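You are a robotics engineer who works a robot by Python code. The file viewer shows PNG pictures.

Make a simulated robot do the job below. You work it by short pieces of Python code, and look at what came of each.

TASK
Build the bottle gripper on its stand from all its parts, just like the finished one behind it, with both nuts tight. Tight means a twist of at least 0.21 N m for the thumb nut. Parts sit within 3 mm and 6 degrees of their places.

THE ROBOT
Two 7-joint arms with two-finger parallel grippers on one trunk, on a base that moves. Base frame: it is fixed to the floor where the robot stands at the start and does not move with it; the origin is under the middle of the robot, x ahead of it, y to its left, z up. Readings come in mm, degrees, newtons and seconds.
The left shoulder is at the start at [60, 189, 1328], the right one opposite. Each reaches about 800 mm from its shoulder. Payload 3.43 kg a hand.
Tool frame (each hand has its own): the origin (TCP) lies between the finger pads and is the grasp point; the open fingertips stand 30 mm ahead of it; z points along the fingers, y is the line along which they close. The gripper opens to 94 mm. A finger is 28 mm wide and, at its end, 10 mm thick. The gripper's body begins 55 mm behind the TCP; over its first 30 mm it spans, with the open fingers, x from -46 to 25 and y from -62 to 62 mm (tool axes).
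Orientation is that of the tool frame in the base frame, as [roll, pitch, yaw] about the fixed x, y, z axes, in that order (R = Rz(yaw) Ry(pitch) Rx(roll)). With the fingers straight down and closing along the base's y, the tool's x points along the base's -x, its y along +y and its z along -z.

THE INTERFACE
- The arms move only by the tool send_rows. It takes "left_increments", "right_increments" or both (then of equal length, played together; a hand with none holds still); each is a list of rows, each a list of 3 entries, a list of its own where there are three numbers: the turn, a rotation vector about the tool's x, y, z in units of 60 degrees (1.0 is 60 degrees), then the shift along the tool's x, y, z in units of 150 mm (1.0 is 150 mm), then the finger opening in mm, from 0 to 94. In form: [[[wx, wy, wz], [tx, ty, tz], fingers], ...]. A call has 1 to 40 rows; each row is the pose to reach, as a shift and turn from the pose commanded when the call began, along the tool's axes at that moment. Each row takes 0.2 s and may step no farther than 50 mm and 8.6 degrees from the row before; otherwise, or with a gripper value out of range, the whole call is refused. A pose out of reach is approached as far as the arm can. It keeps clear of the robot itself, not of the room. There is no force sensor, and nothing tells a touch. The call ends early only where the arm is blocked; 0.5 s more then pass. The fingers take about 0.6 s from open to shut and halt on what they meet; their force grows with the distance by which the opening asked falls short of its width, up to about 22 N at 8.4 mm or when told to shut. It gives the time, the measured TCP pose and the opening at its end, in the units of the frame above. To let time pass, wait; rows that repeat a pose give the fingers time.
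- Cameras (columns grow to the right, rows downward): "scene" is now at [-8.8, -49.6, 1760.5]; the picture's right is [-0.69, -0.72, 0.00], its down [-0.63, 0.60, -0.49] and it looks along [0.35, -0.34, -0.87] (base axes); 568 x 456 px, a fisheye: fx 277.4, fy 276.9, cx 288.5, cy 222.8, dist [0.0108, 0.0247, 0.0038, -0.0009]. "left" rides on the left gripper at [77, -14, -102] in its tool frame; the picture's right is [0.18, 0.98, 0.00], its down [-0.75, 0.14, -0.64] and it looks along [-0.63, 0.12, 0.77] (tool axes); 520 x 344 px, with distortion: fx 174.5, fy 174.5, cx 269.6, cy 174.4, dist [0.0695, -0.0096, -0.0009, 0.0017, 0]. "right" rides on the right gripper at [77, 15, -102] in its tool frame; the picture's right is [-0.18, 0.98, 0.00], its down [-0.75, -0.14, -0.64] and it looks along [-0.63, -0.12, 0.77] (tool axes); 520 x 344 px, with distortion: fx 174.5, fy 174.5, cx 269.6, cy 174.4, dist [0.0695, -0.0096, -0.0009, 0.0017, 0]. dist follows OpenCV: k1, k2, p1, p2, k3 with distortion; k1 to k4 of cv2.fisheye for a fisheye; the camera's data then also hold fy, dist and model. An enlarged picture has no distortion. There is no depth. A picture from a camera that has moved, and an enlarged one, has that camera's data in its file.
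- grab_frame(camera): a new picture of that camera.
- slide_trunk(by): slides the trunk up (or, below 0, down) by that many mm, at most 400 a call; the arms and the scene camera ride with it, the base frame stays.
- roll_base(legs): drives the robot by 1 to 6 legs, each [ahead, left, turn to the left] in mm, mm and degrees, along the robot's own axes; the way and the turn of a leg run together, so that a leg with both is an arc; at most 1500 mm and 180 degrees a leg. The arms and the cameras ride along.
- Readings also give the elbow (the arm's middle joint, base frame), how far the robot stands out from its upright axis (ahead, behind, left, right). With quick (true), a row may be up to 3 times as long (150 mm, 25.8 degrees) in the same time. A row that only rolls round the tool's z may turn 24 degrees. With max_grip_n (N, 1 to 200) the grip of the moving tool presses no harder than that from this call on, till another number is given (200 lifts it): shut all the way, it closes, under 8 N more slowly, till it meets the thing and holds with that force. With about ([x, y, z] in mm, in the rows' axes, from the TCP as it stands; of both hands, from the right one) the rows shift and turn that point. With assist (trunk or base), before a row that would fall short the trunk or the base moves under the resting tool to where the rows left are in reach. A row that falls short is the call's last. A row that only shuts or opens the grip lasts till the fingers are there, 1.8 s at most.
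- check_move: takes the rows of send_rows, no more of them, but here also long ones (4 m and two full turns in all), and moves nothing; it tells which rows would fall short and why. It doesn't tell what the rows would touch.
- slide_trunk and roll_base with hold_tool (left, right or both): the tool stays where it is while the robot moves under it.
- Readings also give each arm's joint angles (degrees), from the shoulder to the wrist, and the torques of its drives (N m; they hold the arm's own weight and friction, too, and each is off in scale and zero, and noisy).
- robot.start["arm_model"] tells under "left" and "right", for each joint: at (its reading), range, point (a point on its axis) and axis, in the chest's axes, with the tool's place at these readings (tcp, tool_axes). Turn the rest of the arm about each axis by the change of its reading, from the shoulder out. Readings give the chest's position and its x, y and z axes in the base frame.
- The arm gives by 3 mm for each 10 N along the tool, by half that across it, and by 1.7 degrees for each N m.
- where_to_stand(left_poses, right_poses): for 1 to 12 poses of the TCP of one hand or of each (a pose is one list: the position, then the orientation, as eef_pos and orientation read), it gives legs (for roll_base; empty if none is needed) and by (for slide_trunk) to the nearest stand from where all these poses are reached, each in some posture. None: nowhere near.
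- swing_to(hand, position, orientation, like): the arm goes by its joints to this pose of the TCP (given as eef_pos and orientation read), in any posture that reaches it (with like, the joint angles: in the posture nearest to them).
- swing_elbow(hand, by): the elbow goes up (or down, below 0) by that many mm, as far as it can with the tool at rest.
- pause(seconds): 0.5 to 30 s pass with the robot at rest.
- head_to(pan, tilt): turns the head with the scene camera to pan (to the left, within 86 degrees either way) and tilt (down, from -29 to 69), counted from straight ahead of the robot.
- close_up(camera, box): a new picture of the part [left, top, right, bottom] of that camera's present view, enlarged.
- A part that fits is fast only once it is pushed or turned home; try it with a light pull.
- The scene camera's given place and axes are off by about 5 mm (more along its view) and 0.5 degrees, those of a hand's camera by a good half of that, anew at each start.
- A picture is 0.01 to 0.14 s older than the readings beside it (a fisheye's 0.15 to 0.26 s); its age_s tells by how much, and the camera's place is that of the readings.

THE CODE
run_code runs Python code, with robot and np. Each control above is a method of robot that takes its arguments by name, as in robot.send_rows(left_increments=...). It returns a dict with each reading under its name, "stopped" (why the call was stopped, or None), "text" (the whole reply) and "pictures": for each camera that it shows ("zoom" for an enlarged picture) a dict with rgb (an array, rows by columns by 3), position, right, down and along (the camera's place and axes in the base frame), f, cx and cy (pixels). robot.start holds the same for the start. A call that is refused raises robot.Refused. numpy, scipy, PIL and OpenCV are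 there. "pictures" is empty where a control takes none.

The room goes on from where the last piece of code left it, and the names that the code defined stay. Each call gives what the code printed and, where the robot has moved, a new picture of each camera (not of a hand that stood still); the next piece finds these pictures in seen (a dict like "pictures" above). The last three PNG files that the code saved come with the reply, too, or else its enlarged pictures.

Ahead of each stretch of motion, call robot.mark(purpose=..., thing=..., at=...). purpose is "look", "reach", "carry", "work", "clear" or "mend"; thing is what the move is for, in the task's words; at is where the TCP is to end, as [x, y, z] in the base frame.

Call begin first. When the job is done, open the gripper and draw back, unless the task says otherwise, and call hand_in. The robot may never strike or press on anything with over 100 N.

Request:
begin()

```text
The code runs in /workdir/runs/start0.
t: 0.0
left_eef_pos: [412.6, -35.4, 1110.6]
left_orientation: [179.9, 0.0, 180.0]
left_gripper_width: 94.0
left_joint angles: [-32.4, 39.1, 10.5, 98.6, 0.0, 31.8, 32.4]
left_joint torques: [1.77, -12.12, -9.27, -4.99, -0.06, -0.32, -0.05]
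left_elbow: [264.8, 57.2, 1527.1]
right_eef_pos: [320.3, -407.6, 1177.0]
right_orientation: [179.9, -0.1, -180.0]
right_gripper_width: 94.0
right_joint angles: [40.1, 15.4, 19.4, 112.2, 0.0, 33.0, -40.1]
right_joint torques: [-0.29, -13.43, -6.09, -3.08, -0.05, 0.06, -0.09]
right_elbow: [182.8, -293.5, 1592.1]
trunk travel left (down, up): [-900.0, 90.0]
robot x, y, heading: [-0.7, -1.3, 0.1]
stands out: [467.0, 230.0, 278.0, 470.0]
chest position: [1.8, -1.8, 1327.8]
chest axes: [[1.0, 0.0, -0.0014], [0.0, 1.0, 0.0013], [0.0014, -0.0013, 1.0]]
head pan, tilt: [-44.0, 60.4]
at 0 s; pictures: scene, right, left
```

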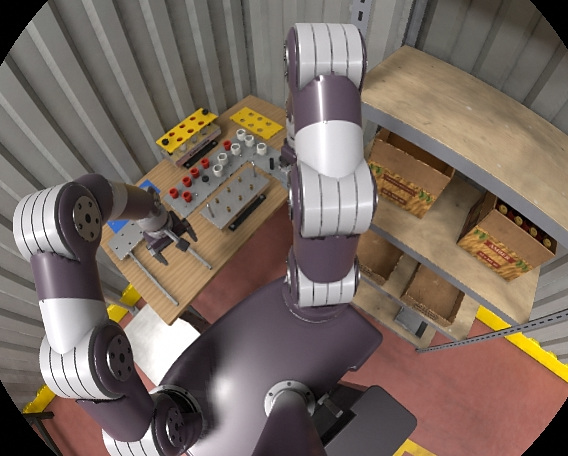

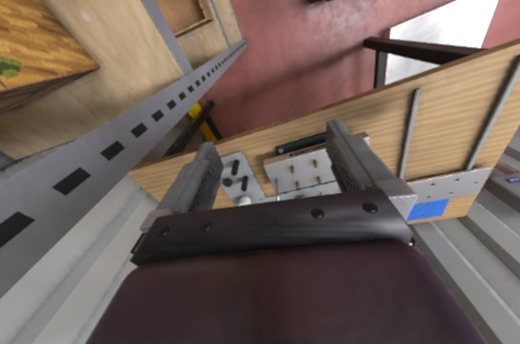

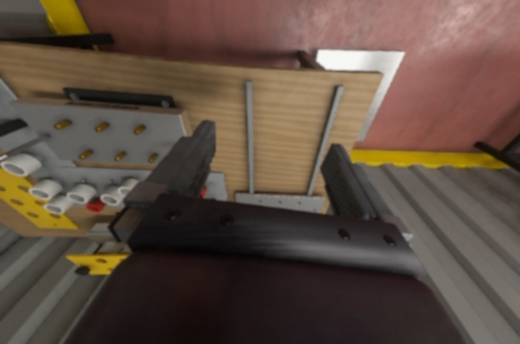

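```python
print(robot.start.keys())
for k,v in robot.start.items():
    if k not in ('pictures',): print(k, v)
for c,p in robot.start['pictures'].items():
    print(c,{k:(v if k!='rgb' else v.shape) for k,v in p.items()})
r=robot.close_up(camera='scene',box=[95,85,305,325])
print(r['text'])
print({k:(v if k!='rgb' else v.shape) for k,v in r['pictures']['zoom'].items()})
```

```text
dict_keys(['stopped', 'text', 't', 'left_eef_pos', 'left_orientation', 'left_gripper_width', 'left_joint angles', 'left_joint torques', 'left_elbow', 'right_eef_pos', 'right_orientation', 'right_gripper_width', 'right_joint angles', 'right_joint torques', 'right_elbow', 'trunk travel left (down, up)', 'robot x, y, heading', 'stands out', 'chest position', 'chest axes', 'head pan, tilt', 'pictures', 'arm_model'])
stopped None
text t: 0.0
left_eef_pos: [412.6, -35.4, 1110.6]
left_orientation: [179.9, 0.0, 180.0]
left_gripper_width: 94.0
left_joint angles: [-32.4, 39.1, 10.5, 98.6, 0.0, 31.8, 32.4]
left_joint torques: [1.77, -12.12, -9.27, -4.99, -0.06, -0.32, -0.05]
left_elbow: [264.8, 57.2, 1527.1]
right_eef_pos: [320.3, -407.6, 1177.0]
right_orientation: [179.9, -0.1, -180.0]
right_gripper_width: 94.0
right_joint angles: [40.1, 15.4, 19.4, 112.2, 0.0, 33.0, -40.1]
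right_joint torques: [-0.29, -13.43, -6.09, -3.08, -0.05, 0.06, -0.09]
right_elbow: [182.8, -293.5, 1592.1]
trunk travel left (down, up): [-900.0, 90.0]
robot x, y, heading: [-0.7, -1.3, 0.1]
stands out: [467.0, 230.0, 278.0, 470.0]
chest position: [1.8, -1.8, 1327.8]
chest axes: [[1.0, 0.0, -0.0014], [0.0, 1.0, 0.0013], [0.0014, -0.0013, 1.0]]
head pan, tilt: [-44.0, 60.4]
t 0.0
left_eef_pos [412.6, -35.4, 1110.6]
left_orientation [179.9, 0.0, 180.0]
left_gripper_width 94.0
left_joint angles [-32.4, 39.1, 10.5, 98.6, 0.0, 31.8, 32.4]
left_joint torques [1.77, -12.12, -9.27, -4.99, -0.06, -0.32, -0.05]
left_elbow [264.8, 57.2, 1527.1]
right_eef_pos [320.3, -407.6, 1177.0]
right_orientation [179.9, -0.1, -180.0]
right_gripper_width 94.0
right_joint angles [40.1, 15.4, 19.4, 112.2, 0.0, 33.0, -40.1]
right_joint torques [-0.29, -13.43, -6.09, -3.08, -0.05, 0.06, -0.09]
right_elbow [182.8, -293.5, 1592.1]
trunk travel left (down, up) [-900.0, 90.0]
robot x, y, heading [-0.7, -1.3, 0.1]
stands out [467.0, 230.0, 278.0, 470.0]
chest position [1.8, -1.8, 1327.8]
chest axes [[1.0, 0.0, -0.0014], [0.0, 1.0, 0.0013], [0.0014, -0.0013, 1.0]]
head pan, tilt [-44.0, 60.4]
arm_model {'left': {'at': [-32.42, 39.14, 10.46, 98.56, 0.0, 31.81, 32.41], 'range': [[-129.0, 129.0], [-18.0, 155.0], [-26.0, 95.0], [2.0, 147.0], [-164.0, 164.0], [-115.0, 55.0], [-172.0, 172.0]], 'point': [[58.3, 190.5, -99.8], [58.2, 190.6, 0.2], [142.6, 137.1, 123.6], [263.5, 60.3, 200.3], [327.0, 20.0, 145.2], [409.1, -32.3, -10.9], [409.3, -32.4, -80.9]], 'axis': [[-0.0014, 0.0013, 1.0], [0.5361, 0.8442, -0.0004], [0.5361, 0.8442, -0.0004], [0.5361, 0.8442, -0.0004], [-0.4464, 0.2839, 0.8486], [0.536, 0.8442, -0.0004], [-0.0018, 0.0016, 1.0]], 'slides': [False, False, False, False, False, False, False], 'tcp':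 [409.5, -32.6, -215.9], 'tool_axes': [[-1.0, 0.0, -0.0018], [0.0, 1.0, -0.0016], [0.0018, -0.0016, -1.0]]}, 'right': {'at': [40.13, 15.4, 19.43, 112.19, -0.01, 32.96, -40.13], 'range': [[-129.0, 129.0], [-18.0, 155.0], [-26.0, 95.0], [2.0, 147.0], [-164.0, 164.0], [-115.0, 55.0], [-172.0, 172.0]], 'point': [[58.3, -187.2, -99.3], [58.2, -187.1, 0.7], [90.2, -214.0, 153.9], [181.2, -290.7, 264.6], [239.5, -339.8, 211.0], [316.3, -404.6, 56.9], [316.4, -404.7, -13.1]], 'axis': [[0.0014, -0.0013, -1.0], [0.6445, 0.7646, -0.0001], [0.6445, 0.7646, -0.0001], [0.6445, 0.7646, -0.0001], [0.4174, -0.3519, -0.8378], [0.6444, 0.7647, -0.0002], [0.0016, -0.0017, -1.0]], 'slides': [False, False, False, False, False, False, False], 'tcp': [316.6, -404.9, -148.1], 'tool_axes': [[-1.0, -0.0001, -0.0016], [-0.0001, 1.0, -0.0017], [0.0016, -0.0017, -1.0]]}}
scene {'position': array([  -8.8,  -49.6, 1760.5]), 'right': array([-0.6948, -0.7192,  0.    ]), 'down': array([-0.6259,  0.6047, -0.4926]), 'along': array([ 0.3543, -0.3422, -0.8703]), 'f': 277.4, 'cx': 288.5, 'cy': 222.8, 'fy': 276.9, 'dist': array([ 0.0108,  0.0247,  0.0038, -0.0009]), 'model': 'fisheye', 'age_s': 0.228, 'rgb': (456, 568, 3)}
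right {'position': array([ 242.9, -392.6, 1278.9]), 'right': array([ 1.837e-01,  9.830e-01, -4.000e-04]), 'down': array([ 0.7544, -0.1407,  0.6411]), 'along': array([ 0.6301, -0.1181, -0.7674]), 'f': 174.5, 'cx': 269.6, 'cy': 174.4, 'fy': 174.5, 'dist': array([ 0.0695, -0.0096, -0.0009,  0.0017,  0.    ]), 'model': 'radial', 'age_s': 0.017, 'rgb': (344, 520, 3)}
left {'position': array([ 337.3,  -50.4, 1211.2]), 'right': array([-0.1856,  0.9826,  0.0024]), 'down': array([0.7538, 0.1409, 0.6418]), 'along': array([ 0.6303,  0.121 , -0.7669]), 'f': 174.5, 'cx': 269.6, 'cy': 174.4, 'fy': 174.5, 'dist': array([ 0.0695, -0.0096, -0.0009,  0.0017,  0.    ]), 'model': 'radial', 'age_s': 0.038, 'rgb': (344, 520, 3)}
1.85 times; it has an f, cx and cy of its own
{'position': array([  -8.8,  -49.6, 1760.5]), 'right': array([-0.6948, -0.7192,  0.    ]), 'down': array([-0.6259,  0.6047, -0.4926]), 'along': array([ 0.3543, -0.3422, -0.8703]), 'f': 513.3, 'cx': 499.9, 'cy': 331.9, 'age_s': 0.228, 'rgb': (568, 568, 3)}
at 0 s; pictures: 002_zoom.png
```

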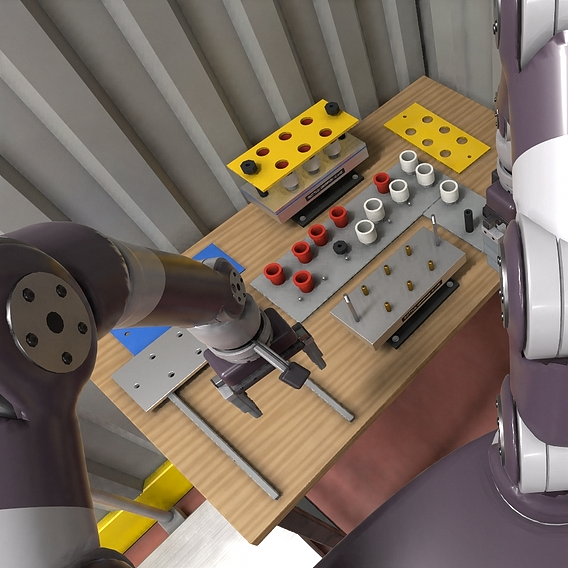

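```python
Z={}
for n,b in dict(model=[148,100,228,180],stand=[195,158,275,238],parts=[205,115,295,205]).items():
    r=robot.close_up(camera='scene',box=b)
    Z[n]=r['pictures']['zoom']; print(r['text'])
```

```text
5.56 times; it has an f, cx and cy of its own
6.65 times; it has an f, cx and cy of its own
5.72 times; it has an f, cx and cy of its own
at 0 s; pictures: 003_zoom.png, 004_zoom.png, 005_zoom.png
```

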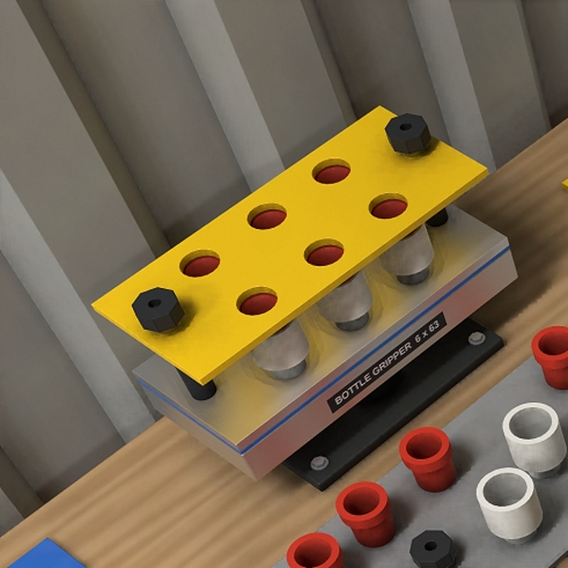

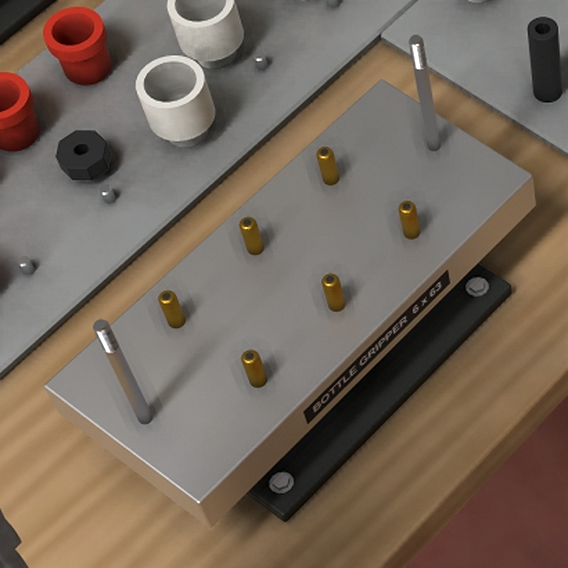

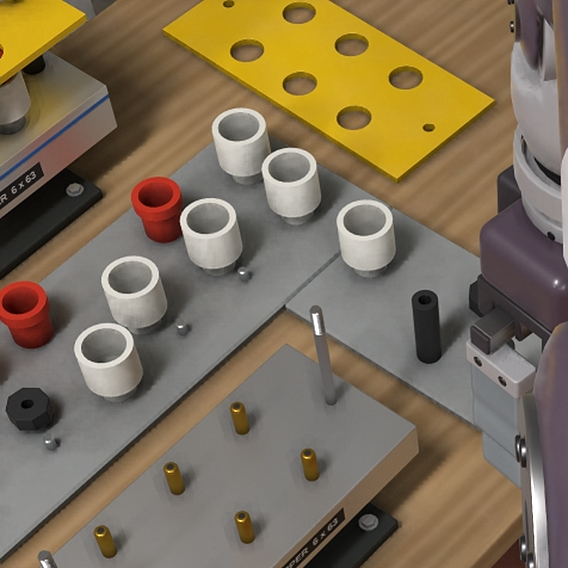

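```python
for n,b in dict(leftp=[95,170,195,270],reds=[155,140,235,220],rods=[110,225,220,320]).items():
    r=robot.close_up(camera='scene',box=b)
    Z[n]=r['pictures']['zoom']; print(r['text'])
```

```text
4.21 times; it has an f, cx and cy of its own
6.00 times; it has an f, cx and cy of its own
3.91 times; it has an f, cx and cy of its own
at 0 s; pictures: 006_zoom.png, 007_zoom.png, 008_zoom.png
```

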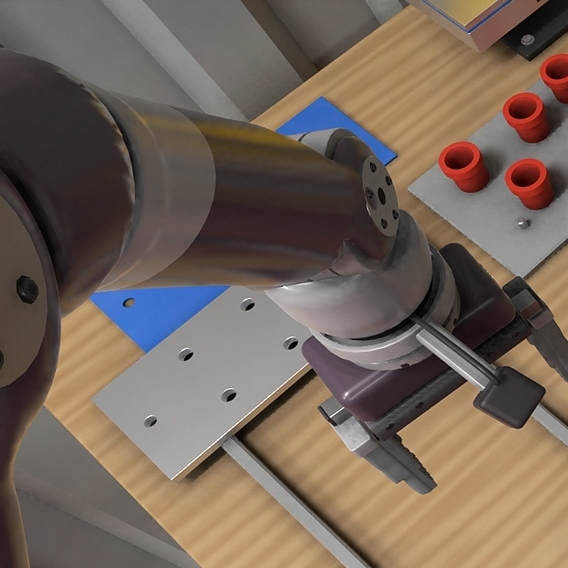

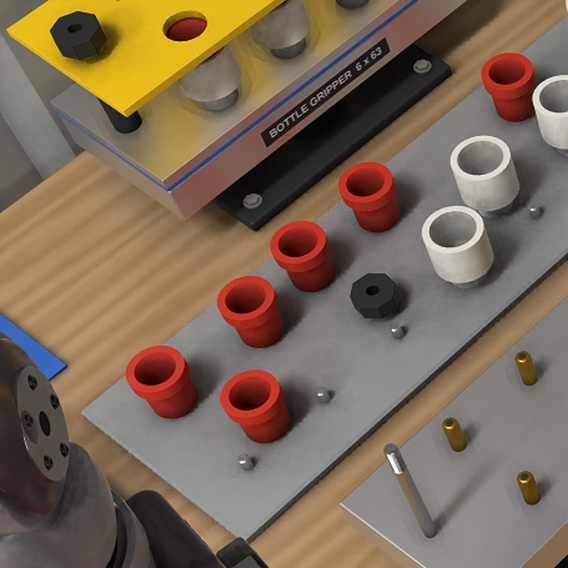

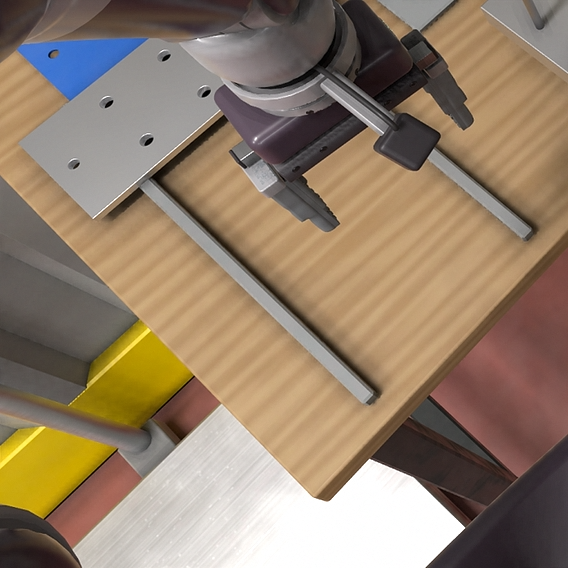

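```python
for n,c,b in [('r1','right',[190,120,370,240]),('r2','right',[370,130,520,240]),('l1','left',[0,70,230,250])]:
    r=robot.close_up(camera=c,box=b)
    Z[n]=r['pictures']['zoom']; print(r['text'])
```

```text
2.91 times; it has an f, cx and cy of its own
3.24 times; it has an f, cx and cy of its own
1.97 times; it has an f, cx and cy of its own
at 0 s; pictures: 009_zoom.png, 010_zoom.png, 011_zoom.png
```

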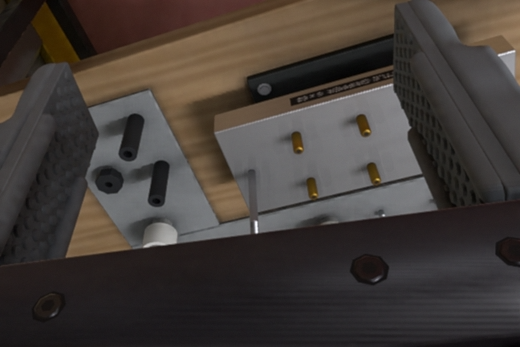

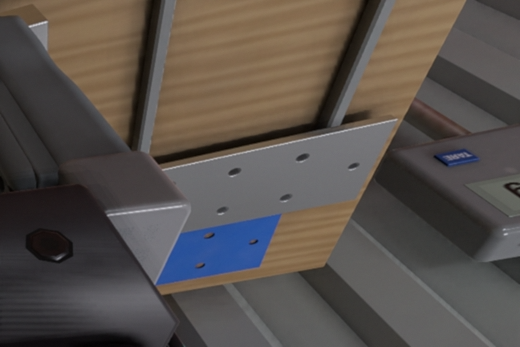

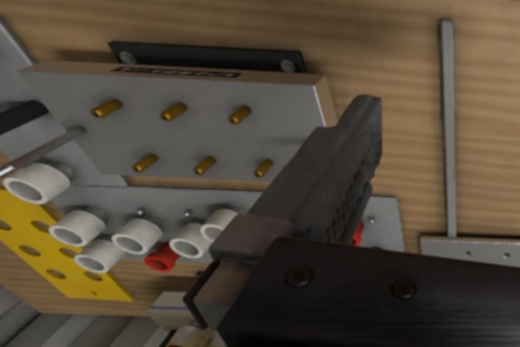

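```python
import cv2, pickle
from scipy.spatial.transform import Rotation as Rot
from scipy.optimize import least_squares
from PIL import Image, ImageDraw
np.set_printoptions(precision=2,suppress=True,linewidth=150)
def camR(p):
    R=np.array([p['right'],p['down'],p['along']],float).T
    u,s,vt=np.linalg.svd(R); return u@vt
def ray(p,uv):
    uv=np.array(uv,float).reshape(-1,1,2)
    K=np.array([[p['f'],0,p['cx']],[0,p.get('fy',p['f']),p['cy']],[0,0,1.]])
    if p.get('model')=='fisheye': n=cv2.fisheye.undistortPoints(uv,K,np.array(p['dist'],float))
    elif p.get('model')=='radial': n=cv2.undistortPointsIter(uv,K,np.array(p['dist'],float),None,None,(3,100,1e-9))
    else: n=(uv-[p['cx'],p['cy']])/p['f']
    n=n.reshape(-1,2); d=np.c_[n,np.ones(len(n))]@camR(p).T
    d/=np.linalg.norm(d,axis=1)[:,None]
    return d if len(d)>1 else d[0]
def proj(p,X):
    X=np.array(X,float); one=X.ndim==1
    c=(X.reshape(-1,3)-p['position'])@camR(p)
    K=np.array([[p['f'],0,p['cx']],[0,p.get('fy',p['f']),p['cy']],[0,0,1.]])
    if p.get('model')=='fisheye': uv=cv2.fisheye.projectPoints(c.reshape(-1,1,3),np.zeros(3),np.zeros(3),K,np.array(p['dist'],float))[0]
    elif p.get('model')=='radial': uv=cv2.projectPoints(c.reshape(-1,1,3),np.zeros(3),np.zeros(3),K,np.array(p['dist'],float))[0]
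    else: uv=c[:,:2]/c[:,2:]*p['f']+[p['cx'],p['cy']]
    uv=uv.reshape(-1,2); return uv[0] if one else uv
def onz(p,uv,z):
    d=ray(p,uv); o=np.array(p['position'],float)
    if d.ndim==1: return o+d*(z-o[2])/d[2]
    return o+d*((z-o[2])/d[:,2])[:,None]
def tri(*obs):
    A=np.zeros((3,3));b=np.zeros(3);L=[]
    for p,uv in obs:
        d=ray(p,uv);M=np.eye(3)-np.outer(d,d);A+=M;b+=M@p['position'];L.append((M,p['position']))
    X=np.linalg.solve(A,b)
    return X,[round(float(np.linalg.norm(M@(X-o))),1) for M,o in L]
S=Z['stand']
for a,b,c in [((251,356),(235,119),None),((330,279),(167,116),(365,133)),((407,206),(98,112),(298,150)),((167,296),(260,173),None),((247,222),(201,170),(377,181)),((325,152),(139,167),(313,196))]:
    o=[(S,a),(Z['l1'],b)]+([(Z['r1'],c)] if c else [])
    print(tri(*o))
print('corner',tri((S,(532,175)),(Z['l1'],(19,68)),(Z['r1'],(215,133))))
print('corner',tri((S,(199,502)),(Z['l1'],(314,83))))
print('grey corner',tri((Z['leftp'],(173,478)),(Z['r2'],(397,120))))
print('grey hole',tri((Z['leftp'],(151,421)),(Z['r2'],(353,166))))
print('blue hole',tri((Z['leftp'],(128,302)),(Z['r2'],(253,241))))
print('spacer',tri((Z['parts'],(425,298)),(Z['r1'],(156,200))))
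```

```text
(array([ 548.01, -274.24,  888.63]), [3.6, 3.6])
(array([ 543.85, -327.2 ,  907.91]), [7.1, 4.1, 3.4])
(array([ 552.27, -390.33,  908.  ]), [7.8, 4.6, 3.9])
(array([ 618.24, -266.9 ,  883.73]), [2.8, 2.8])
(array([ 606.98, -317.22,  907.68]), [8.2, 4.6, 4.0])
(array([ 616.25, -381.68,  906.91]), [7.9, 4.7, 4.1])
corner (array([ 534.43, -467.87,  883.73]), [8.3, 5.8, 4.1])
corner (array([ 502.61, -198.4 ,  871.91]), [4.6, 4.6])
grey corner (array([704.27, 190.01, 838.61]), [3.5, 3.5])
grey hole (array([767.49, 180.93, 836.89]), [3.9, 3.9])
blue hole (array([912.54, 148.8 , 816.63]), [5.3, 5.3])
spacer (array([ 605.97, -545.42,  898.2 ]), [6.6, 6.6])
at 0 s; pictures: none, as the robot has not moved
```

```python
for z in (880,900,920):
    P=onz(S,[(251,356),(330,279),(407,206),(167,296),(247,222),(325,152)],z); print(z,P[:,:2].round(1).tolist(),np.linalg.norm(P[0]-P[2])/2,np.linalg.norm(P[0]-P[3]))
P=onz(S,[(46,388),(199,502),(532,175),(384,81)],885);print('body',P,[np.linalg.norm(P[i]-P[(i+1)%4]).round(1) for i in range(4)])
for zt in (820,835):
  print('ZT',zt)
  print('yellow',onz(Z['parts'],[(163,30),(398,178),(495,101),(428,127),(229,3)],zt+4))
  print('grey',onz(Z['leftp'],[(92,399),(173,478),(151,421),(185,354),(229,395),(248,304),(291,343)],zt+15))
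  print('blue',onz(Z['leftp'],[(323,97),(397,157),(128,302)],zt+2))
  print('table',onz(Z['rods'],[(314,497),(568,215),(0,152)],zt))
  print('rods',onz(Z['rods'],[(368,398),(527,234),(146,181)],zt+10))
  print('table',onz(robot.start['pictures']['scene'],[(250,95),(168,323),(287,111)],zt))
  print('table r',onz(robot.start['pictures']['right'],[(128,173),(467,216)],zt))
```

```text
880 [[557.9, -277.0], [568.2, -342.7], [577.5, -408.9], [624.2, -267.5], [634.2, -333.3], [643.2, -399.6]] 66.68379064330483 67.00030814343788
900 [[545.0, -271.8], [555.0, -336.0], [564.2, -400.8], [609.8, -262.5], [619.6, -326.8], [628.4, -391.6]] 65.16911056054948 65.47843856607388
920 [[532.1, -266.7], [541.9, -329.3], [550.9, -392.6], [595.4, -257.6], [605.0, -320.4], [613.5, -383.7]] 63.654430477794094 63.95656898871018
body [[ 617.21 -180.51  885.  ]
 [ 500.04 -198.11  885.  ]
 [ 539.99 -475.46  885.  ]
 [ 657.55 -458.77  885.  ]] [np.float64(118.5), np.float64(280.2), np.float64(118.7), np.float64(281.2)]
ZT 820
yellow [[1056.64 -639.19  824.  ]
 [ 778.13 -666.83  824.  ]
 [ 788.9  -786.98  824.  ]
 [ 805.18 -724.79  824.  ]
 [1044.35 -703.36  824.  ]]
grey [[829.6  208.68 835.  ]
 [711.45 190.79 835.  ]
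 [774.07 181.03 835.  ]
 [815.08 130.69 835.  ]
 [750.49 121.3  835.  ]
 [823.66  66.41 835.  ]
 [759.84  57.72 835.  ]]
blue [[1008.54 -102.25  822.  ]
 [ 888.52 -117.4   822.  ]
 [ 914.22  146.63  822.  ]]
table [[ 371.4   175.23  820.  ]
 [ 422.97 -118.5   820.  ]
 [ 847.36  229.99  820.  ]]
rods [[404.22 100.18 830.  ]
 [429.44 -80.27 830.  ]
 [715.83 142.34 830.  ]]
table [[1151.49 -856.52  820.  ]
 [ 376.78  169.95  820.  ]
 [ 881.18 -898.04  820.  ]]
table r [[ 528.74 -920.44  820.  ]
 [ 972.17  259.09  820.  ]]
ZT 835
yellow [[1039.58 -629.75  839.  ]
 [ 765.53 -656.94  839.  ]
 [ 776.13 -775.16  839.  ]
 [ 792.15 -713.98  839.  ]
 [1027.48 -692.89  839.  ]]
grey [[816.01 204.49 850.  ]
 [699.78 186.89 850.  ]
 [761.38 177.29 850.  ]
 [801.72 127.77 850.  ]
 [738.19 118.53 850.  ]
 [810.16  64.53 850.  ]
 [747.38  55.98 850.  ]]
blue [[ 992.28 -101.4   837.  ]
 [ 874.18 -116.32  837.  ]
 [ 899.46  143.5   837.  ]]
table [[ 365.34  171.65  835.  ]
 [ 416.08 -117.4   835.  ]
 [ 833.71  225.53  835.  ]]
rods [[397.56  97.77 845.  ]
 [422.38 -79.78 845.  ]
 [704.15 139.24 845.  ]]
table [[1132.98 -843.65  835.  ]
 [ 370.63  166.44  835.  ]
 [ 866.99 -884.51  835.  ]]
table r [[ 519.4  -903.19  835.  ]
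 [ 948.34  237.79  835.  ]]
at 0 s; pictures: none, as the robot has not moved
```

```python
for n,c,b in [('fing','scene',[140,215,205,275]),('roomL','scene',[0,200,200,420]),('roomR','scene',[300,0,568,300])]:
    r=robot.close_up(camera=c,box=b)
    Z[n]=r['pictures']['zoom']; print(r['text'])
```

```text
7.13 times; it has an f, cx and cy of its own
0.90 times; it has an f, cx and cy of its own
0.80 times; it has an f, cx and cy of its own
at 0 s; pictures: 012_zoom.png, 013_zoom.png, 014_zoom.png
```

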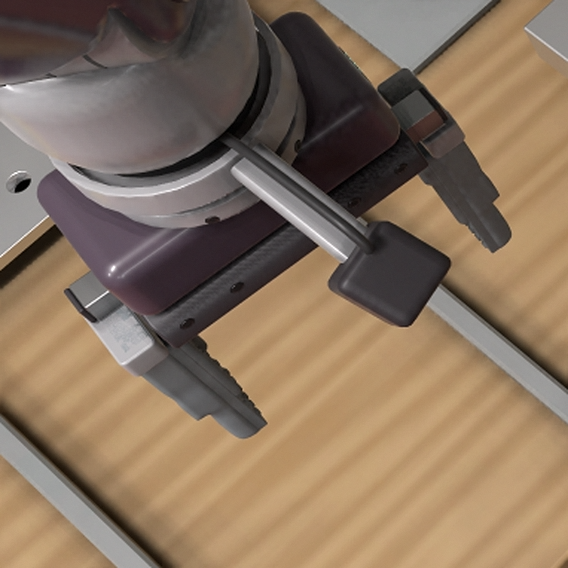

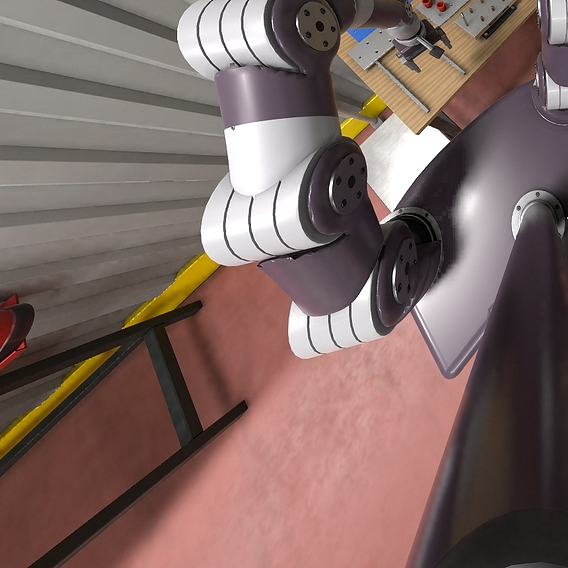

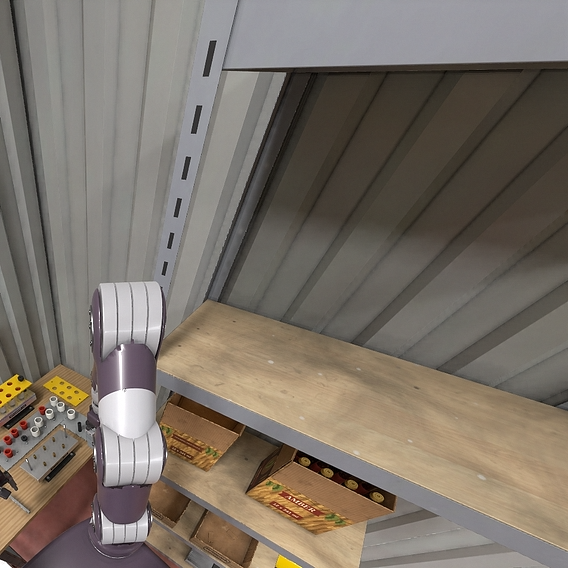

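```python
for n,c,b in [('m1','scene',[152,132,197,177]),('m2','scene',[185,103,230,148]),('rr','right',[380,0,520,344])]:
    r=robot.close_up(camera=c,box=b)
    Z[n]=r['pictures']['zoom']; print(r['text'])
```

```text
7.64 times; it has an f, cx and cy of its own
7.64 times; it has an f, cx and cy of its own
1.08 times; it has an f, cx and cy of its own
at 0 s; pictures: 015_zoom.png, 016_zoom.png, 017_zoom.png
```

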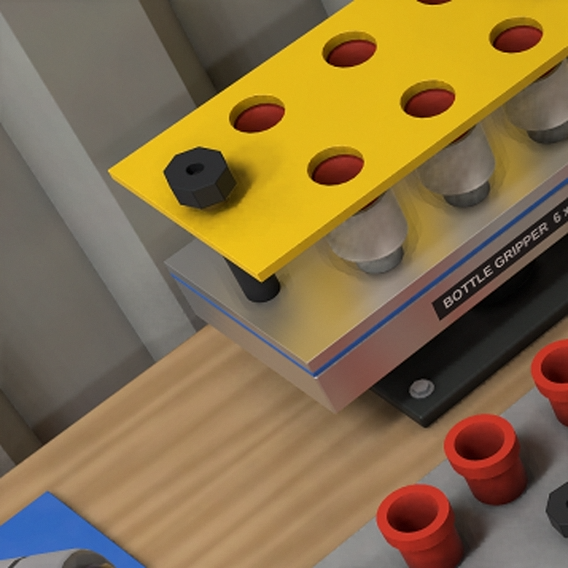

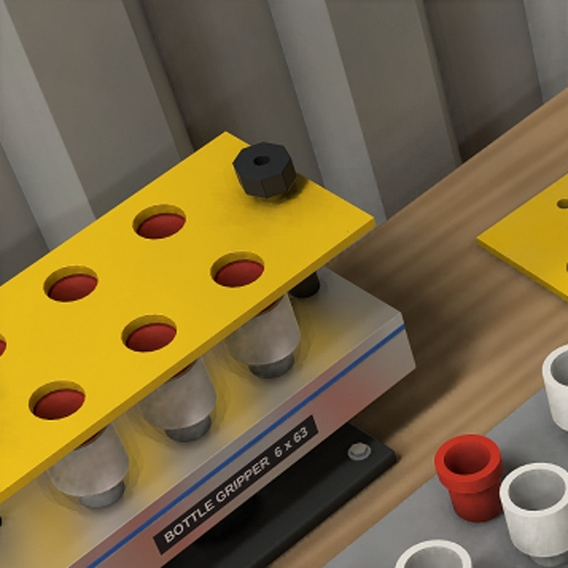

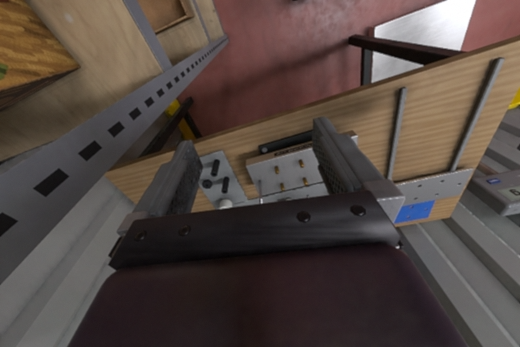

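```python
P0=robot.start['pictures']
print('upright foot',onz(P0['right'],(245,43),0))
print('upright dirs',ray(P0['right'],[(0,200),(0,265),(120,140),(130,150)]))
print('upright scene dirs',ray(Z['roomR'],[(200,60),(235,60),(165,270),(178,270)]))
print('table leg FL foot',onz(P0['right'],(366,43),0),onz(P0['left'],(302,53),0))
print('table leg FR foot',onz(P0['left'],(112,38),0),onz(P0['right'],(215,138),0))
print('platform',onz(P0['left'],[(318,49),(405,52),(365,143)],60),onz(P0['right'],[(393,28),(497,0)],60))
print('wall/floor',onz(P0['left'],[(355,165),(500,168)],0),onz(P0['scene'],[(130,290),(30,400)],0))
print('pole foot',onz(Z['rods'],(150,440),100))
print('display dirs',ray(Z['r2'],[(380,157),(470,240),(456,158),(500,122)]))
print('pole dirs',ray(Z['r2'],[(412,110),(460,135)]), ray(Z['rods'],[(0,400),(130,440)]))
print('shelf2 upright',onz(P0['scene'],(418,350),0))
print('left table',onz(Z['roomL'],[(245,405),(200,303)],0))
# finger tip shape
pL=np.array(robot.start['left_eef_pos']);RL=Rot.from_euler('xyz',robot.start['left_orientation'],degrees=True).as_matrix()
pR=np.array(robot.start['right_eef_pos']);RR=Rot.from_euler('xyz',robot.start['right_orientation'],degrees=True).as_matrix()
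for n,b in dict(fa=[170,110,240,200],fb=[310,130,390,230]).items():
    Z[n]=robot.close_up(camera='left',box=b)['pictures']['zoom']
```

```text
upright foot [ 301.98 -548.71    0.  ]
upright dirs [[ 0.27 -0.88 -0.39]
 [ 0.41 -0.88 -0.26]
 [ 0.26 -0.69 -0.68]
 [ 0.3  -0.68 -0.67]]
upright scene dirs [[ 0.55 -0.84  0.02]
 [ 0.49 -0.87  0.02]
 [ 0.5  -0.81 -0.3 ]
 [ 0.47 -0.83 -0.29]]
table leg FL foot [437.7  126.39   0.  ] [428.11 153.74   0.  ]
table leg FR foot [ 569.9  -846.41    0.  ] [ 835.9  -952.78    0.  ]
platform [[393.45 220.9   60.  ]
 [334.98 670.73  60.  ]
 [860.05 763.27  60.  ]] [[395.08 223.52  60.  ]
 [395.14 657.77  60.  ]]
wall/floor [[1096.71  836.97    0.  ]
 [ 924.37 1969.68    0.  ]] [[1099.63  464.01    0.  ]
 [ 954.94 1718.2     0.  ]]
pole foot [897.89 479.26 100.  ]
display dirs [[ 0.57  0.66 -0.49]
 [ 0.61  0.69 -0.4 ]
 [ 0.55  0.7  -0.46]
 [ 0.51  0.72 -0.47]]
pole dirs [[ 0.52  0.68 -0.51]
 [ 0.53  0.7  -0.47]] [[ 0.53  0.31 -0.79]
 [ 0.47  0.28 -0.84]]
shelf2 upright [-559.84 -686.05    0.  ]
left table [[ 241.75 1484.24    0.  ]
 [ 753.21 1556.57    0.  ]]
at 0 s; pictures: 018_zoom.png, 019_zoom.png
```

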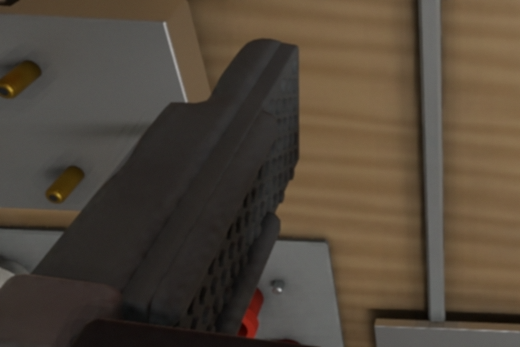

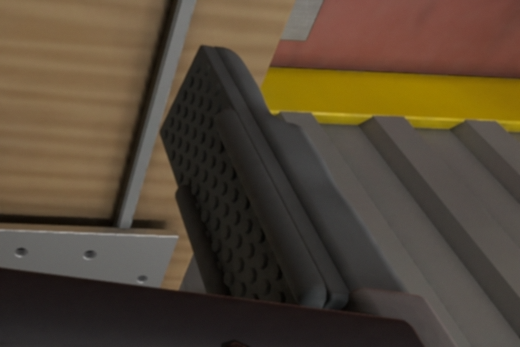

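```python
def onplane(p,uv,P,n):
    d=ray(p,uv);o=np.array(p['position'],float);d=d.reshape(-1,3)
    return o+d*(((P-o)@n)/(d@n))[:,None]
print((onplane(Z['fb'],[(200,45),(160,133),(176,190),(220,110)],pL+RL@[0,47,0],RL[:,1])-pL)@RL)
print((onplane(Z['fa'],[(298,46),(299,157),(277,215)],pL+RL@[0,-47,0],RL[:,1])-pL)@RL)
print('back profile',(onplane(Z['fa'],[(298,46),(280,42),(250,42),(232,60),(208,101),(170,103),(100,195),(30,275)],pL+RL@[14,0,0],RL[:,0])-pL)@RL)
print('yellow hole',onz(Z['parts'],[(336,118),(371,118),(353,106),(353,130),(299,83),(405,77)],839))
print('mat1',onz(Z['reds'],[(82,412),(248,537)],838),'mat2',onz(Z['r1'],[(148,90),(218,222)],838))
print('dark thing',onz(P0['right'],(320,1),0),onz(P0['right'],(320,1),200))
Z['b']=robot.close_up(camera='right',box=[260,0,420,70])['pictures']['zoom']
Z['b2']=robot.close_up(camera='scene',box=[100,280,260,440])['pictures']['zoom']
Z['b3']=robot.close_up(camera='scene',box=[300,280,460,440])['pictures']['zoom']
```

```text
[[ 14.58  47.    23.53]
 [-11.08  47.    22.86]
 [-12.65  47.     3.23]
 [ 11.05  47.     2.76]]
[[  9.02 -47.    36.38]
 [-18.95 -47.    36.39]
 [-20.8  -47.    16.07]]
back profile [[ 14.   -44.58  26.08]
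 [ 14.   -48.11  26.45]
 [ 14.   -53.18  24.24]
 [ 14.   -54.    15.88]
 [ 14.   -53.21   0.48]
 [ 14.   -58.31  -1.99]
 [ 14.   -57.95 -27.33]
 [ 14.   -58.62 -43.21]]
yellow hole [[ 853.1  -666.21  839.  ]
 [ 832.91 -687.11  839.  ]
 [ 854.12 -685.78  839.  ]
 [ 832.57 -667.05  839.  ]
 [ 906.85 -671.35  839.  ]
 [ 850.23 -740.57  839.  ]]
mat1 [[ 833.62 -104.63  838.  ]
 [ 672.62 -130.49  838.  ]] mat2 [[ 501.69 -527.83  838.  ]
 [ 706.74 -497.1   838.  ]]
dark thing [ 217.93 -130.8     0.  ] [ 221.84 -171.74  200.  ]
at 0 s; pictures: 020_zoom.png, 021_zoom.png, 022_zoom.png
```

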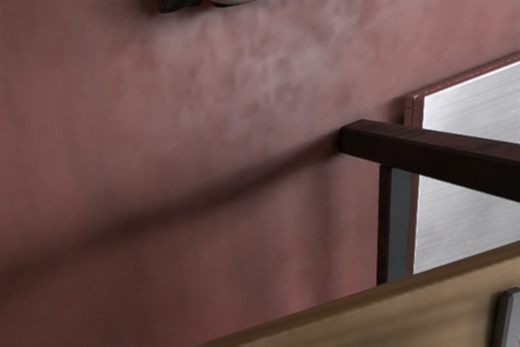

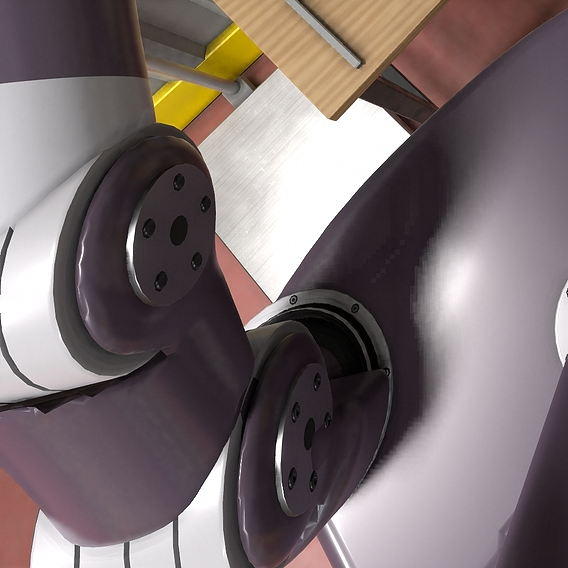

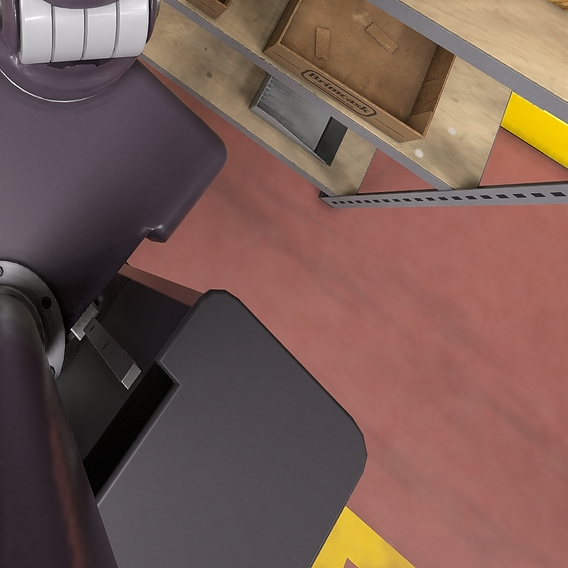

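```python
AM=robot.start['arm_model']
def rv(v): return Rot.from_rotvec(v).as_matrix()
def eul(e): return Rot.from_euler('xyz',e,degrees=True).as_matrix()
def toeul(R): return Rot.from_matrix(R).as_euler('xyz',degrees=True)
def Rz(a): return rv([0,0,np.radians(a)])
def Ry(a): return rv([0,np.radians(a),0])
def Rx(a): return rv([np.radians(a),0,0])
def fk(h,q):
    m=AM[h];R=np.eye(3);t=np.zeros(3);pts=[];axs=[]
    for i in range(7):
        a=np.array(m['axis'][i]);a=a/np.linalg.norm(a);p=np.array(m['point'][i])
        pts.append(R@p+t);axs.append(R@a)
        Ri=rv(a*np.radians(q[i]-m['at'][i]));t=R@(p-Ri@p)+t;R=R@Ri
    return R@np.array(m['tcp'])+t,R@np.array(m['tool_axes']).T,np.array(pts),np.array(axs)
def ik(h,p,R,q0,w=0.02):
    rg=np.array(AM[h]['range']);q0=np.clip(q0,rg[:,0]+1.1,rg[:,1]-1.1)
    def f(q):
        a,b,_,_=fk(h,q);return np.r_[a-p,200*Rot.from_matrix(b@R.T).as_rotvec(),w*(q-q0)]
    s=least_squares(f,q0,bounds=(rg[:,0]+1,rg[:,1]-1));return s.x,np.linalg.norm(s.fun[:6])
for h in AM:
    print(h,fk(h,np.zeros(7))[2].round(0).tolist(),fk(h,np.zeros(7))[0],fk(h,np.zeros(7))[1].round(2).tolist())
sil=[(160,383),(180,355),(210,325),(245,298),(282,278),(360,305),(382,338),(357,370)]
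for z in (1228,1150): print(z,onz(P0['scene'],sil,z)[:,:2].round(0).tolist())
TO=np.array([370.6,166.4,0]);TA=8.5
def T2B(p): return TO+Rz(TA)@np.array(p,float)
def B2T(p): return (np.array(p,float)-TO)@Rz(TA)
# shelf levels: intersect rays with shelf's front plane (table v=-697)
n=Rz(TA)[:,1];Ps=T2B([-174,-697,0])
print(B2T(onplane(P0['scene'],[(365,103),(364,118),(560,243),(375,218),(440,315),(365,283),(430,345),(360,25),(353,25),(368,10)],Ps,n)))
print(B2T(onplane(P0['right'],[(0,200),(0,265),(120,140),(135,150),(190,72),(178,68),(100,68)],Ps,n)))
print(B2T([-560,-686,0]))
```

```text
left [[58.0, 190.0, -100.0], [58.0, 191.0, 0.0], [58.0, 191.0, 159.0], [92.0, 191.0, 318.0], [58.0, 191.0, 404.0], [57.0, 191.0, 588.0], [57.0, 192.0, 658.0]] [ 57.06 191.73 793.22] [[1.0, 0.0, -0.0], [-0.0, 1.0, 0.0], [0.0, -0.0, 1.0]]
right [[58.0, -187.0, -99.0], [58.0, -187.0, 1.0], [58.0, -187.0, 160.0], [92.0, -187.0, 318.0], [58.0, -186.0, 405.0], [57.0, -186.0, 589.0], [57.0, -186.0, 659.0]] [  57.16 -185.97  793.76] [[1.0, -0.0, -0.0], [0.0, 1.0, 0.0], [0.0, -0.0, 1.0]]
1228 [[125.0, 163.0], [143.0, 94.0], [150.0, 9.0], [145.0, -79.0], [125.0, -161.0], [-24.0, -231.0], [-101.0, -211.0], [-106.0, -132.0]]
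1150 [[145.0, 194.0], [165.0, 115.0], [173.0, 17.0], [168.0, -84.0], [145.0, -177.0], [-26.0, -257.0], [-115.0, -235.0], [-120.0, -144.0]]
[[ -220.78  -697.    1378.54]
 [ -227.43  -697.    1335.28]
 [ -805.75  -697.    1335.28]
 [ -358.68  -697.     984.82]
 [ -832.82  -697.     637.47]
 [ -470.37  -697.     466.41]
 [-1013.49  -697.     234.43]
 [ -174.11  -697.    1560.49]
 [ -158.78  -697.    1555.71]
 [ -185.72  -697.    1596.94]]
[[-183.93 -697.   1208.7 ]
 [-160.83 -697.   1233.35]
 [-174.33 -697.   1125.09]
 [-160.11 -697.   1121.1 ]
 [-192.36 -697.    899.3 ]
 [-204.65 -697.    934.79]
 [-227.73 -697.   1080.34]]
[-1046.37  -705.49     0.  ]
at 0 s; pictures: none, as the robot has not moved
```

```python
ST=dict(robot.start); LOG=[]
def upd(r):
    for k,v in r.items():
        if k not in('pictures','text'): ST[k]=v
    LOG.append({k:v for k,v in r.items() if k not in('pictures','text')})
    if r.get('stopped'): print('STOPPED',r['stopped'])
    return r
def pose(h): return np.array(ST[h+'_eef_pos'],float),eul(ST[h+'_orientation'])
D0=np.diag([-1.,1,-1])
def ori(yaw=0,pitch=0,roll=0,lean=0):
    "table frame: yaw about z, pitch forward from straight down, roll about tool z"
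    return Rz(TA+yaw)@Rx(lean)@Ry(-pitch)@D0@Rz(roll)
def show(*hs):
    for h in hs or ('left','right'):
        p,R=pose(h);print(h,'T',B2T(p).round(1),'eul',toeul(Rz(-TA)@R).round(1),'w',ST[h+'_gripper_width'],'q',ST[h+' joint angles'] if h+' joint angles' in ST else ST[h+'_joint angles'],'tau',ST[h+'_joint torques'])
def path(h,wps,v=40.,w=7.5,n=None,blend=25.,start=None):
    "wps: list of (pos,R,grip); returns smooth absolute rows"
    p0,R0=start or pose(h);g0=GR[h]
    P=[p0];Rs=[R0];G=[g0]
    for p,R,g in wps:
        P.append(P[-1] if p is None else np.array(p,float));Rs.append(Rs[-1] if R is None else R);G.append(G[-1] if g is None else g)
    L=[max(np.linalg.norm(P[i+1]-P[i])/v,np.degrees(Rot.from_matrix(Rs[i].T@Rs[i+1]).magnitude())/w,1e-3) for i in range(len(P)-1)]
    Sx=np.r_[0,np.cumsum(L)];T=Sx[-1]
    N=n or max(1,int(np.ceil(T+ (1.5 if T>1 else 0.3))))
    sp=np.ones(N)
    if N>=4: sp[0]=0.55;sp[-1]=0.35;sp[-2]=0.75
    s=np.cumsum(sp)/sp.sum()*T
    out=[]
    for x in s:
        i=min(np.searchsorted(Sx,x,side='right')-1,len(L)-1);a=min((x-Sx[i])/L[i],1)
        out.append((P[i]+a*(P[i+1]-P[i]),Rs[i]@rv(a*Rot.from_matrix(Rs[i].T@Rs[i+1]).as_rotvec()),G[i]+a*(G[i+1]-G[i])))
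    return out
def torows(ref,ab):
    p0,R0=ref
    return [[(Rot.from_matrix(R0.T@R).as_rotvec()/np.radians(60)).tolist(),(R0.T@(p-p0)/150).tolist(),float(np.clip(g,0,94))] for p,R,g in ab]
GR={'left':94.,'right':94.}
def go(left=None,right=None,v=40.,w=7.5,check=False,hold=0,**kw):
    W={h:x for h,x in(('left',left),('right',right)) if x is not None}
    ab={h:path(h,x,v,w) for h,x in W.items()};N=max(len(a) for a in ab.values())
    ab={h:path(h,x,v,w,n=N) for h,x in W.items()}
    for h in ab: ab[h]+= [ab[h][-1]]*hold
    N+=hold
    ref={h:pose(h) for h in W}
    if check:
        st=max(1,int(np.ceil(N/40)))
        r=robot.check_move(**{h+'_increments':torows(ref[h],ab[h][::-1][::st][::-1]) for h in W});print(N,r['text']);return r
    for k in range(0,N,40):
        r=upd(robot.send_rows(**{h+'_increments':torows(ref[h],ab[h][k:k+40]) for h in W},**kw))
        for h in W: ref[h]=ab[h][min(k+39,N-1)][:2];GR[h]=ab[h][min(k+39,N-1)][2]
        if r.get('stopped'): print(r['text']);break
    return r
def base_to(u,v,hd=0,**kw):
    x,y,a=ST['robot x, y, heading'];t=T2B([u,v,0]);th=TA+hd-a
    d=Rz(-a-th/2)@(t-[x,y,0]);d/=np.sinc(th/360)
    return upd(robot.roll_base(legs=[[float(d[0]),float(d[1]),float(th)]],**kw))
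VIEWS={}
def snap(name,cam,box=None):
    r=robot.grab_frame(camera=cam) if box is None else robot.close_up(camera=cam,box=[float(b) for b in box])
    p=dict(r['pictures'][cam if box is None else 'zoom']);p['cam']=cam;p['st']=dict(ST);VIEWS[name]=p;return p
for k,p in Z.items():
    p['cam']={'r1':'right','r2':'right','rr':'right','b':'right','l1':'left','fa':'left','fb':'left'}.get(k,'scene');p['st']=dict(ST);VIEWS[k]=p
robot.mark(purpose='reach',thing='grey plate and gasket',at=T2B([400,-166,900]).tolist())
r=base_to(-270,-120);print(r['text'])
r=upd(robot.head_to(pan=-12,tilt=55));print(r['text'])
```

```text
t: 1.9
left_eef_pos: [536.7, 32.8, 1109.2]
left_orientation: [179.9, -0.1, -171.6]
left_gripper_width: 94.0
left_joint angles: [-32.4, 39.1, 10.4, 98.6, 0.0, 31.9, 32.5]
left_joint torques: [1.44, -12.17, -8.96, -4.67, -0.12, -0.38, 0.0]
left_elbow: [377.2, 103.9, 1527.0]
right_eef_pos: [498.2, -348.4, 1176.4]
right_orientation: [179.9, 0.0, -171.6]
right_gripper_width: 94.0
right_joint angles: [40.2, 15.3, 19.4, 112.3, 0.0, 33.0, -40.2]
right_joint torques: [0.15, -13.97, -5.84, -2.82, 0.02, 0.0, -0.12]
right_elbow: [347.8, -255.0, 1595.1]
trunk travel left (down, up): [-900.0, 90.0]
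robot x, y, heading: [123.3, 9.1, 8.6]
stands out: [468.0, 260.0, 278.0, 470.0]
chest position: [126.0, 7.8, 1326.9]
chest axes: [[0.9894, 0.1454, -0.002], [-0.1454, 0.9894, 0.0013], [0.0022, -0.001, 1.0]]
head pan, tilt: [-44.0, 60.4]
t: 3.3
left_eef_pos: [536.1, 34.2, 1110.0]
left_orientation: [179.9, -0.1, -171.6]
left_gripper_width: 94.0
left_joint angles: [-32.4, 39.2, 10.4, 98.5, 0.0, 32.0, 32.4]
left_joint torques: [1.88, -12.3, -9.18, -4.7, -0.05, -0.35, -0.06]
left_elbow: [379.9, 104.2, 1525.7]
right_eef_pos: [498.4, -349.3, 1177.4]
right_orientation: [179.9, 0.0, -171.6]
right_gripper_width: 94.0
right_joint angles: [40.1, 15.4, 19.4, 112.2, 0.0, 33.0, -40.2]
right_joint torques: [-0.32, -13.71, -5.97, -3.01, -0.04, 0.08, -0.05]
right_elbow: [347.5, -253.4, 1592.4]
trunk travel left (down, up): [-900.0, 90.0]
robot x, y, heading: [123.1, 9.1, 8.6]
stands out: [468.0, 260.0, 278.0, 470.0]
chest position: [125.2, 8.0, 1328.1]
chest axes: [[0.9894, 0.1453, -0.0013], [-0.1453, 0.9894, 0.0013], [0.0015, -0.0011, 1.0]]
head pan, tilt: [-11.9, 55.1]
at 3 s; pictures: scene, right, left
```

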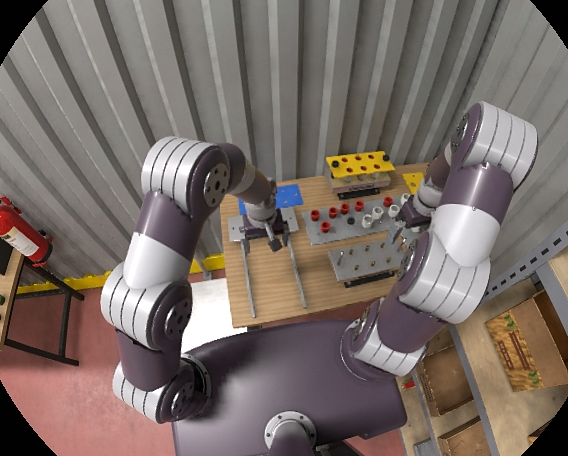

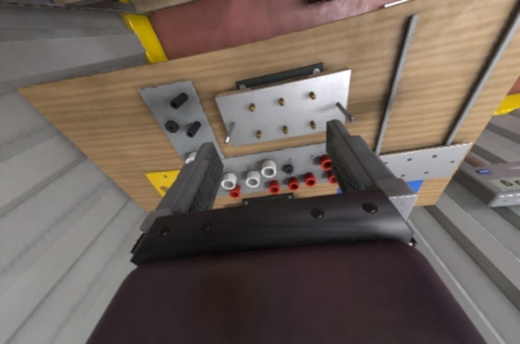

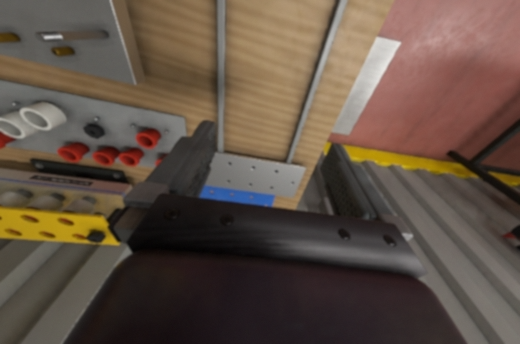

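```python
snap('A_s_stand','scene',[325,220,410,305]);snap('A_r_stand','right',[210,55,360,155]);snap('A_l_stand','left',[0,0,150,100])
```

```text
at 3 s; pictures: 026_zoom.png, 027_zoom.png, 028_zoom.png
```

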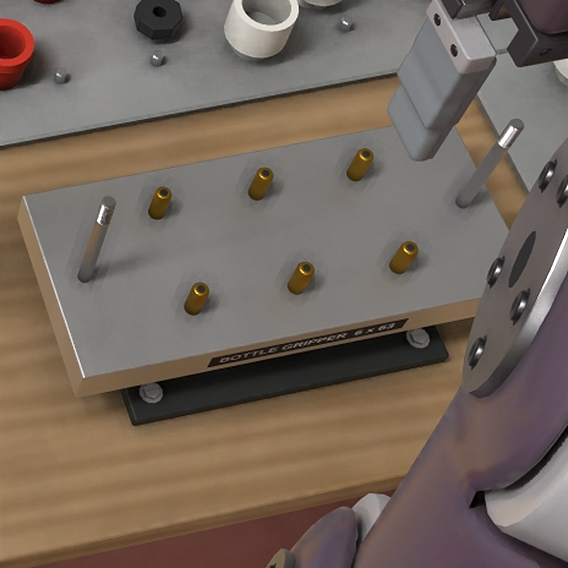

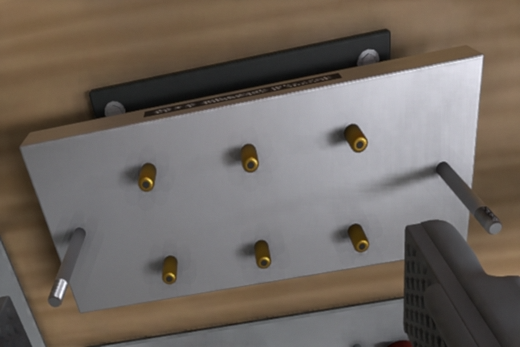

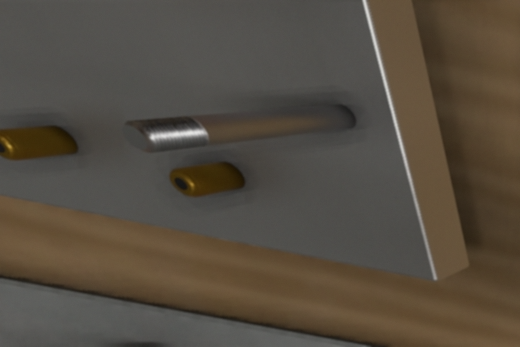

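```python
snap('A_s_pl','scene',[222,170,310,258]);snap('A_l_pl','left',[195,140,315,220]);snap('A_r_pl','right',[375,130,485,205])
```

```text
at 3 s; pictures: 029_zoom.png, 030_zoom.png, 031_zoom.png
```

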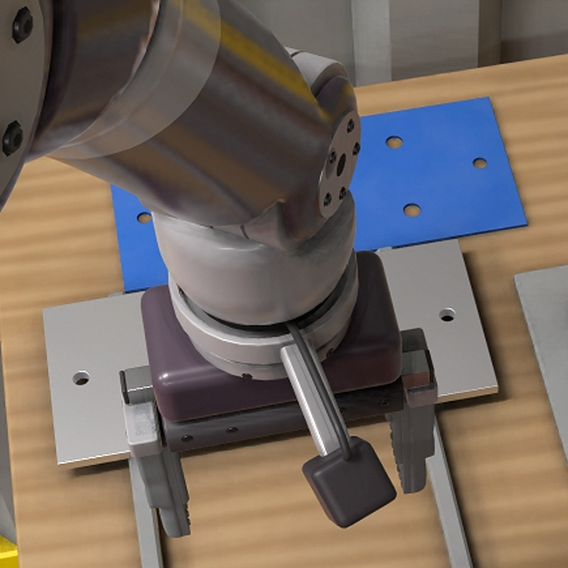

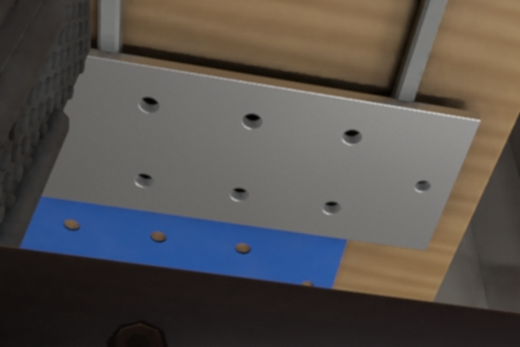

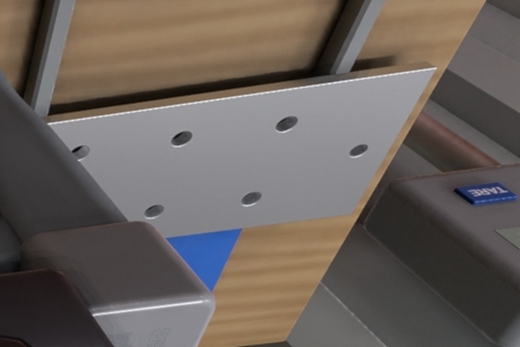

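```python
snap('A_s_bat','scene',[225,245,315,335]);snap('A_l_model','left',[0,150,135,250]);snap('A_r_mat2','right',[125,70,235,170])
```

```text
at 3 s; pictures: 032_zoom.png, 033_zoom.png, 034_zoom.png
```

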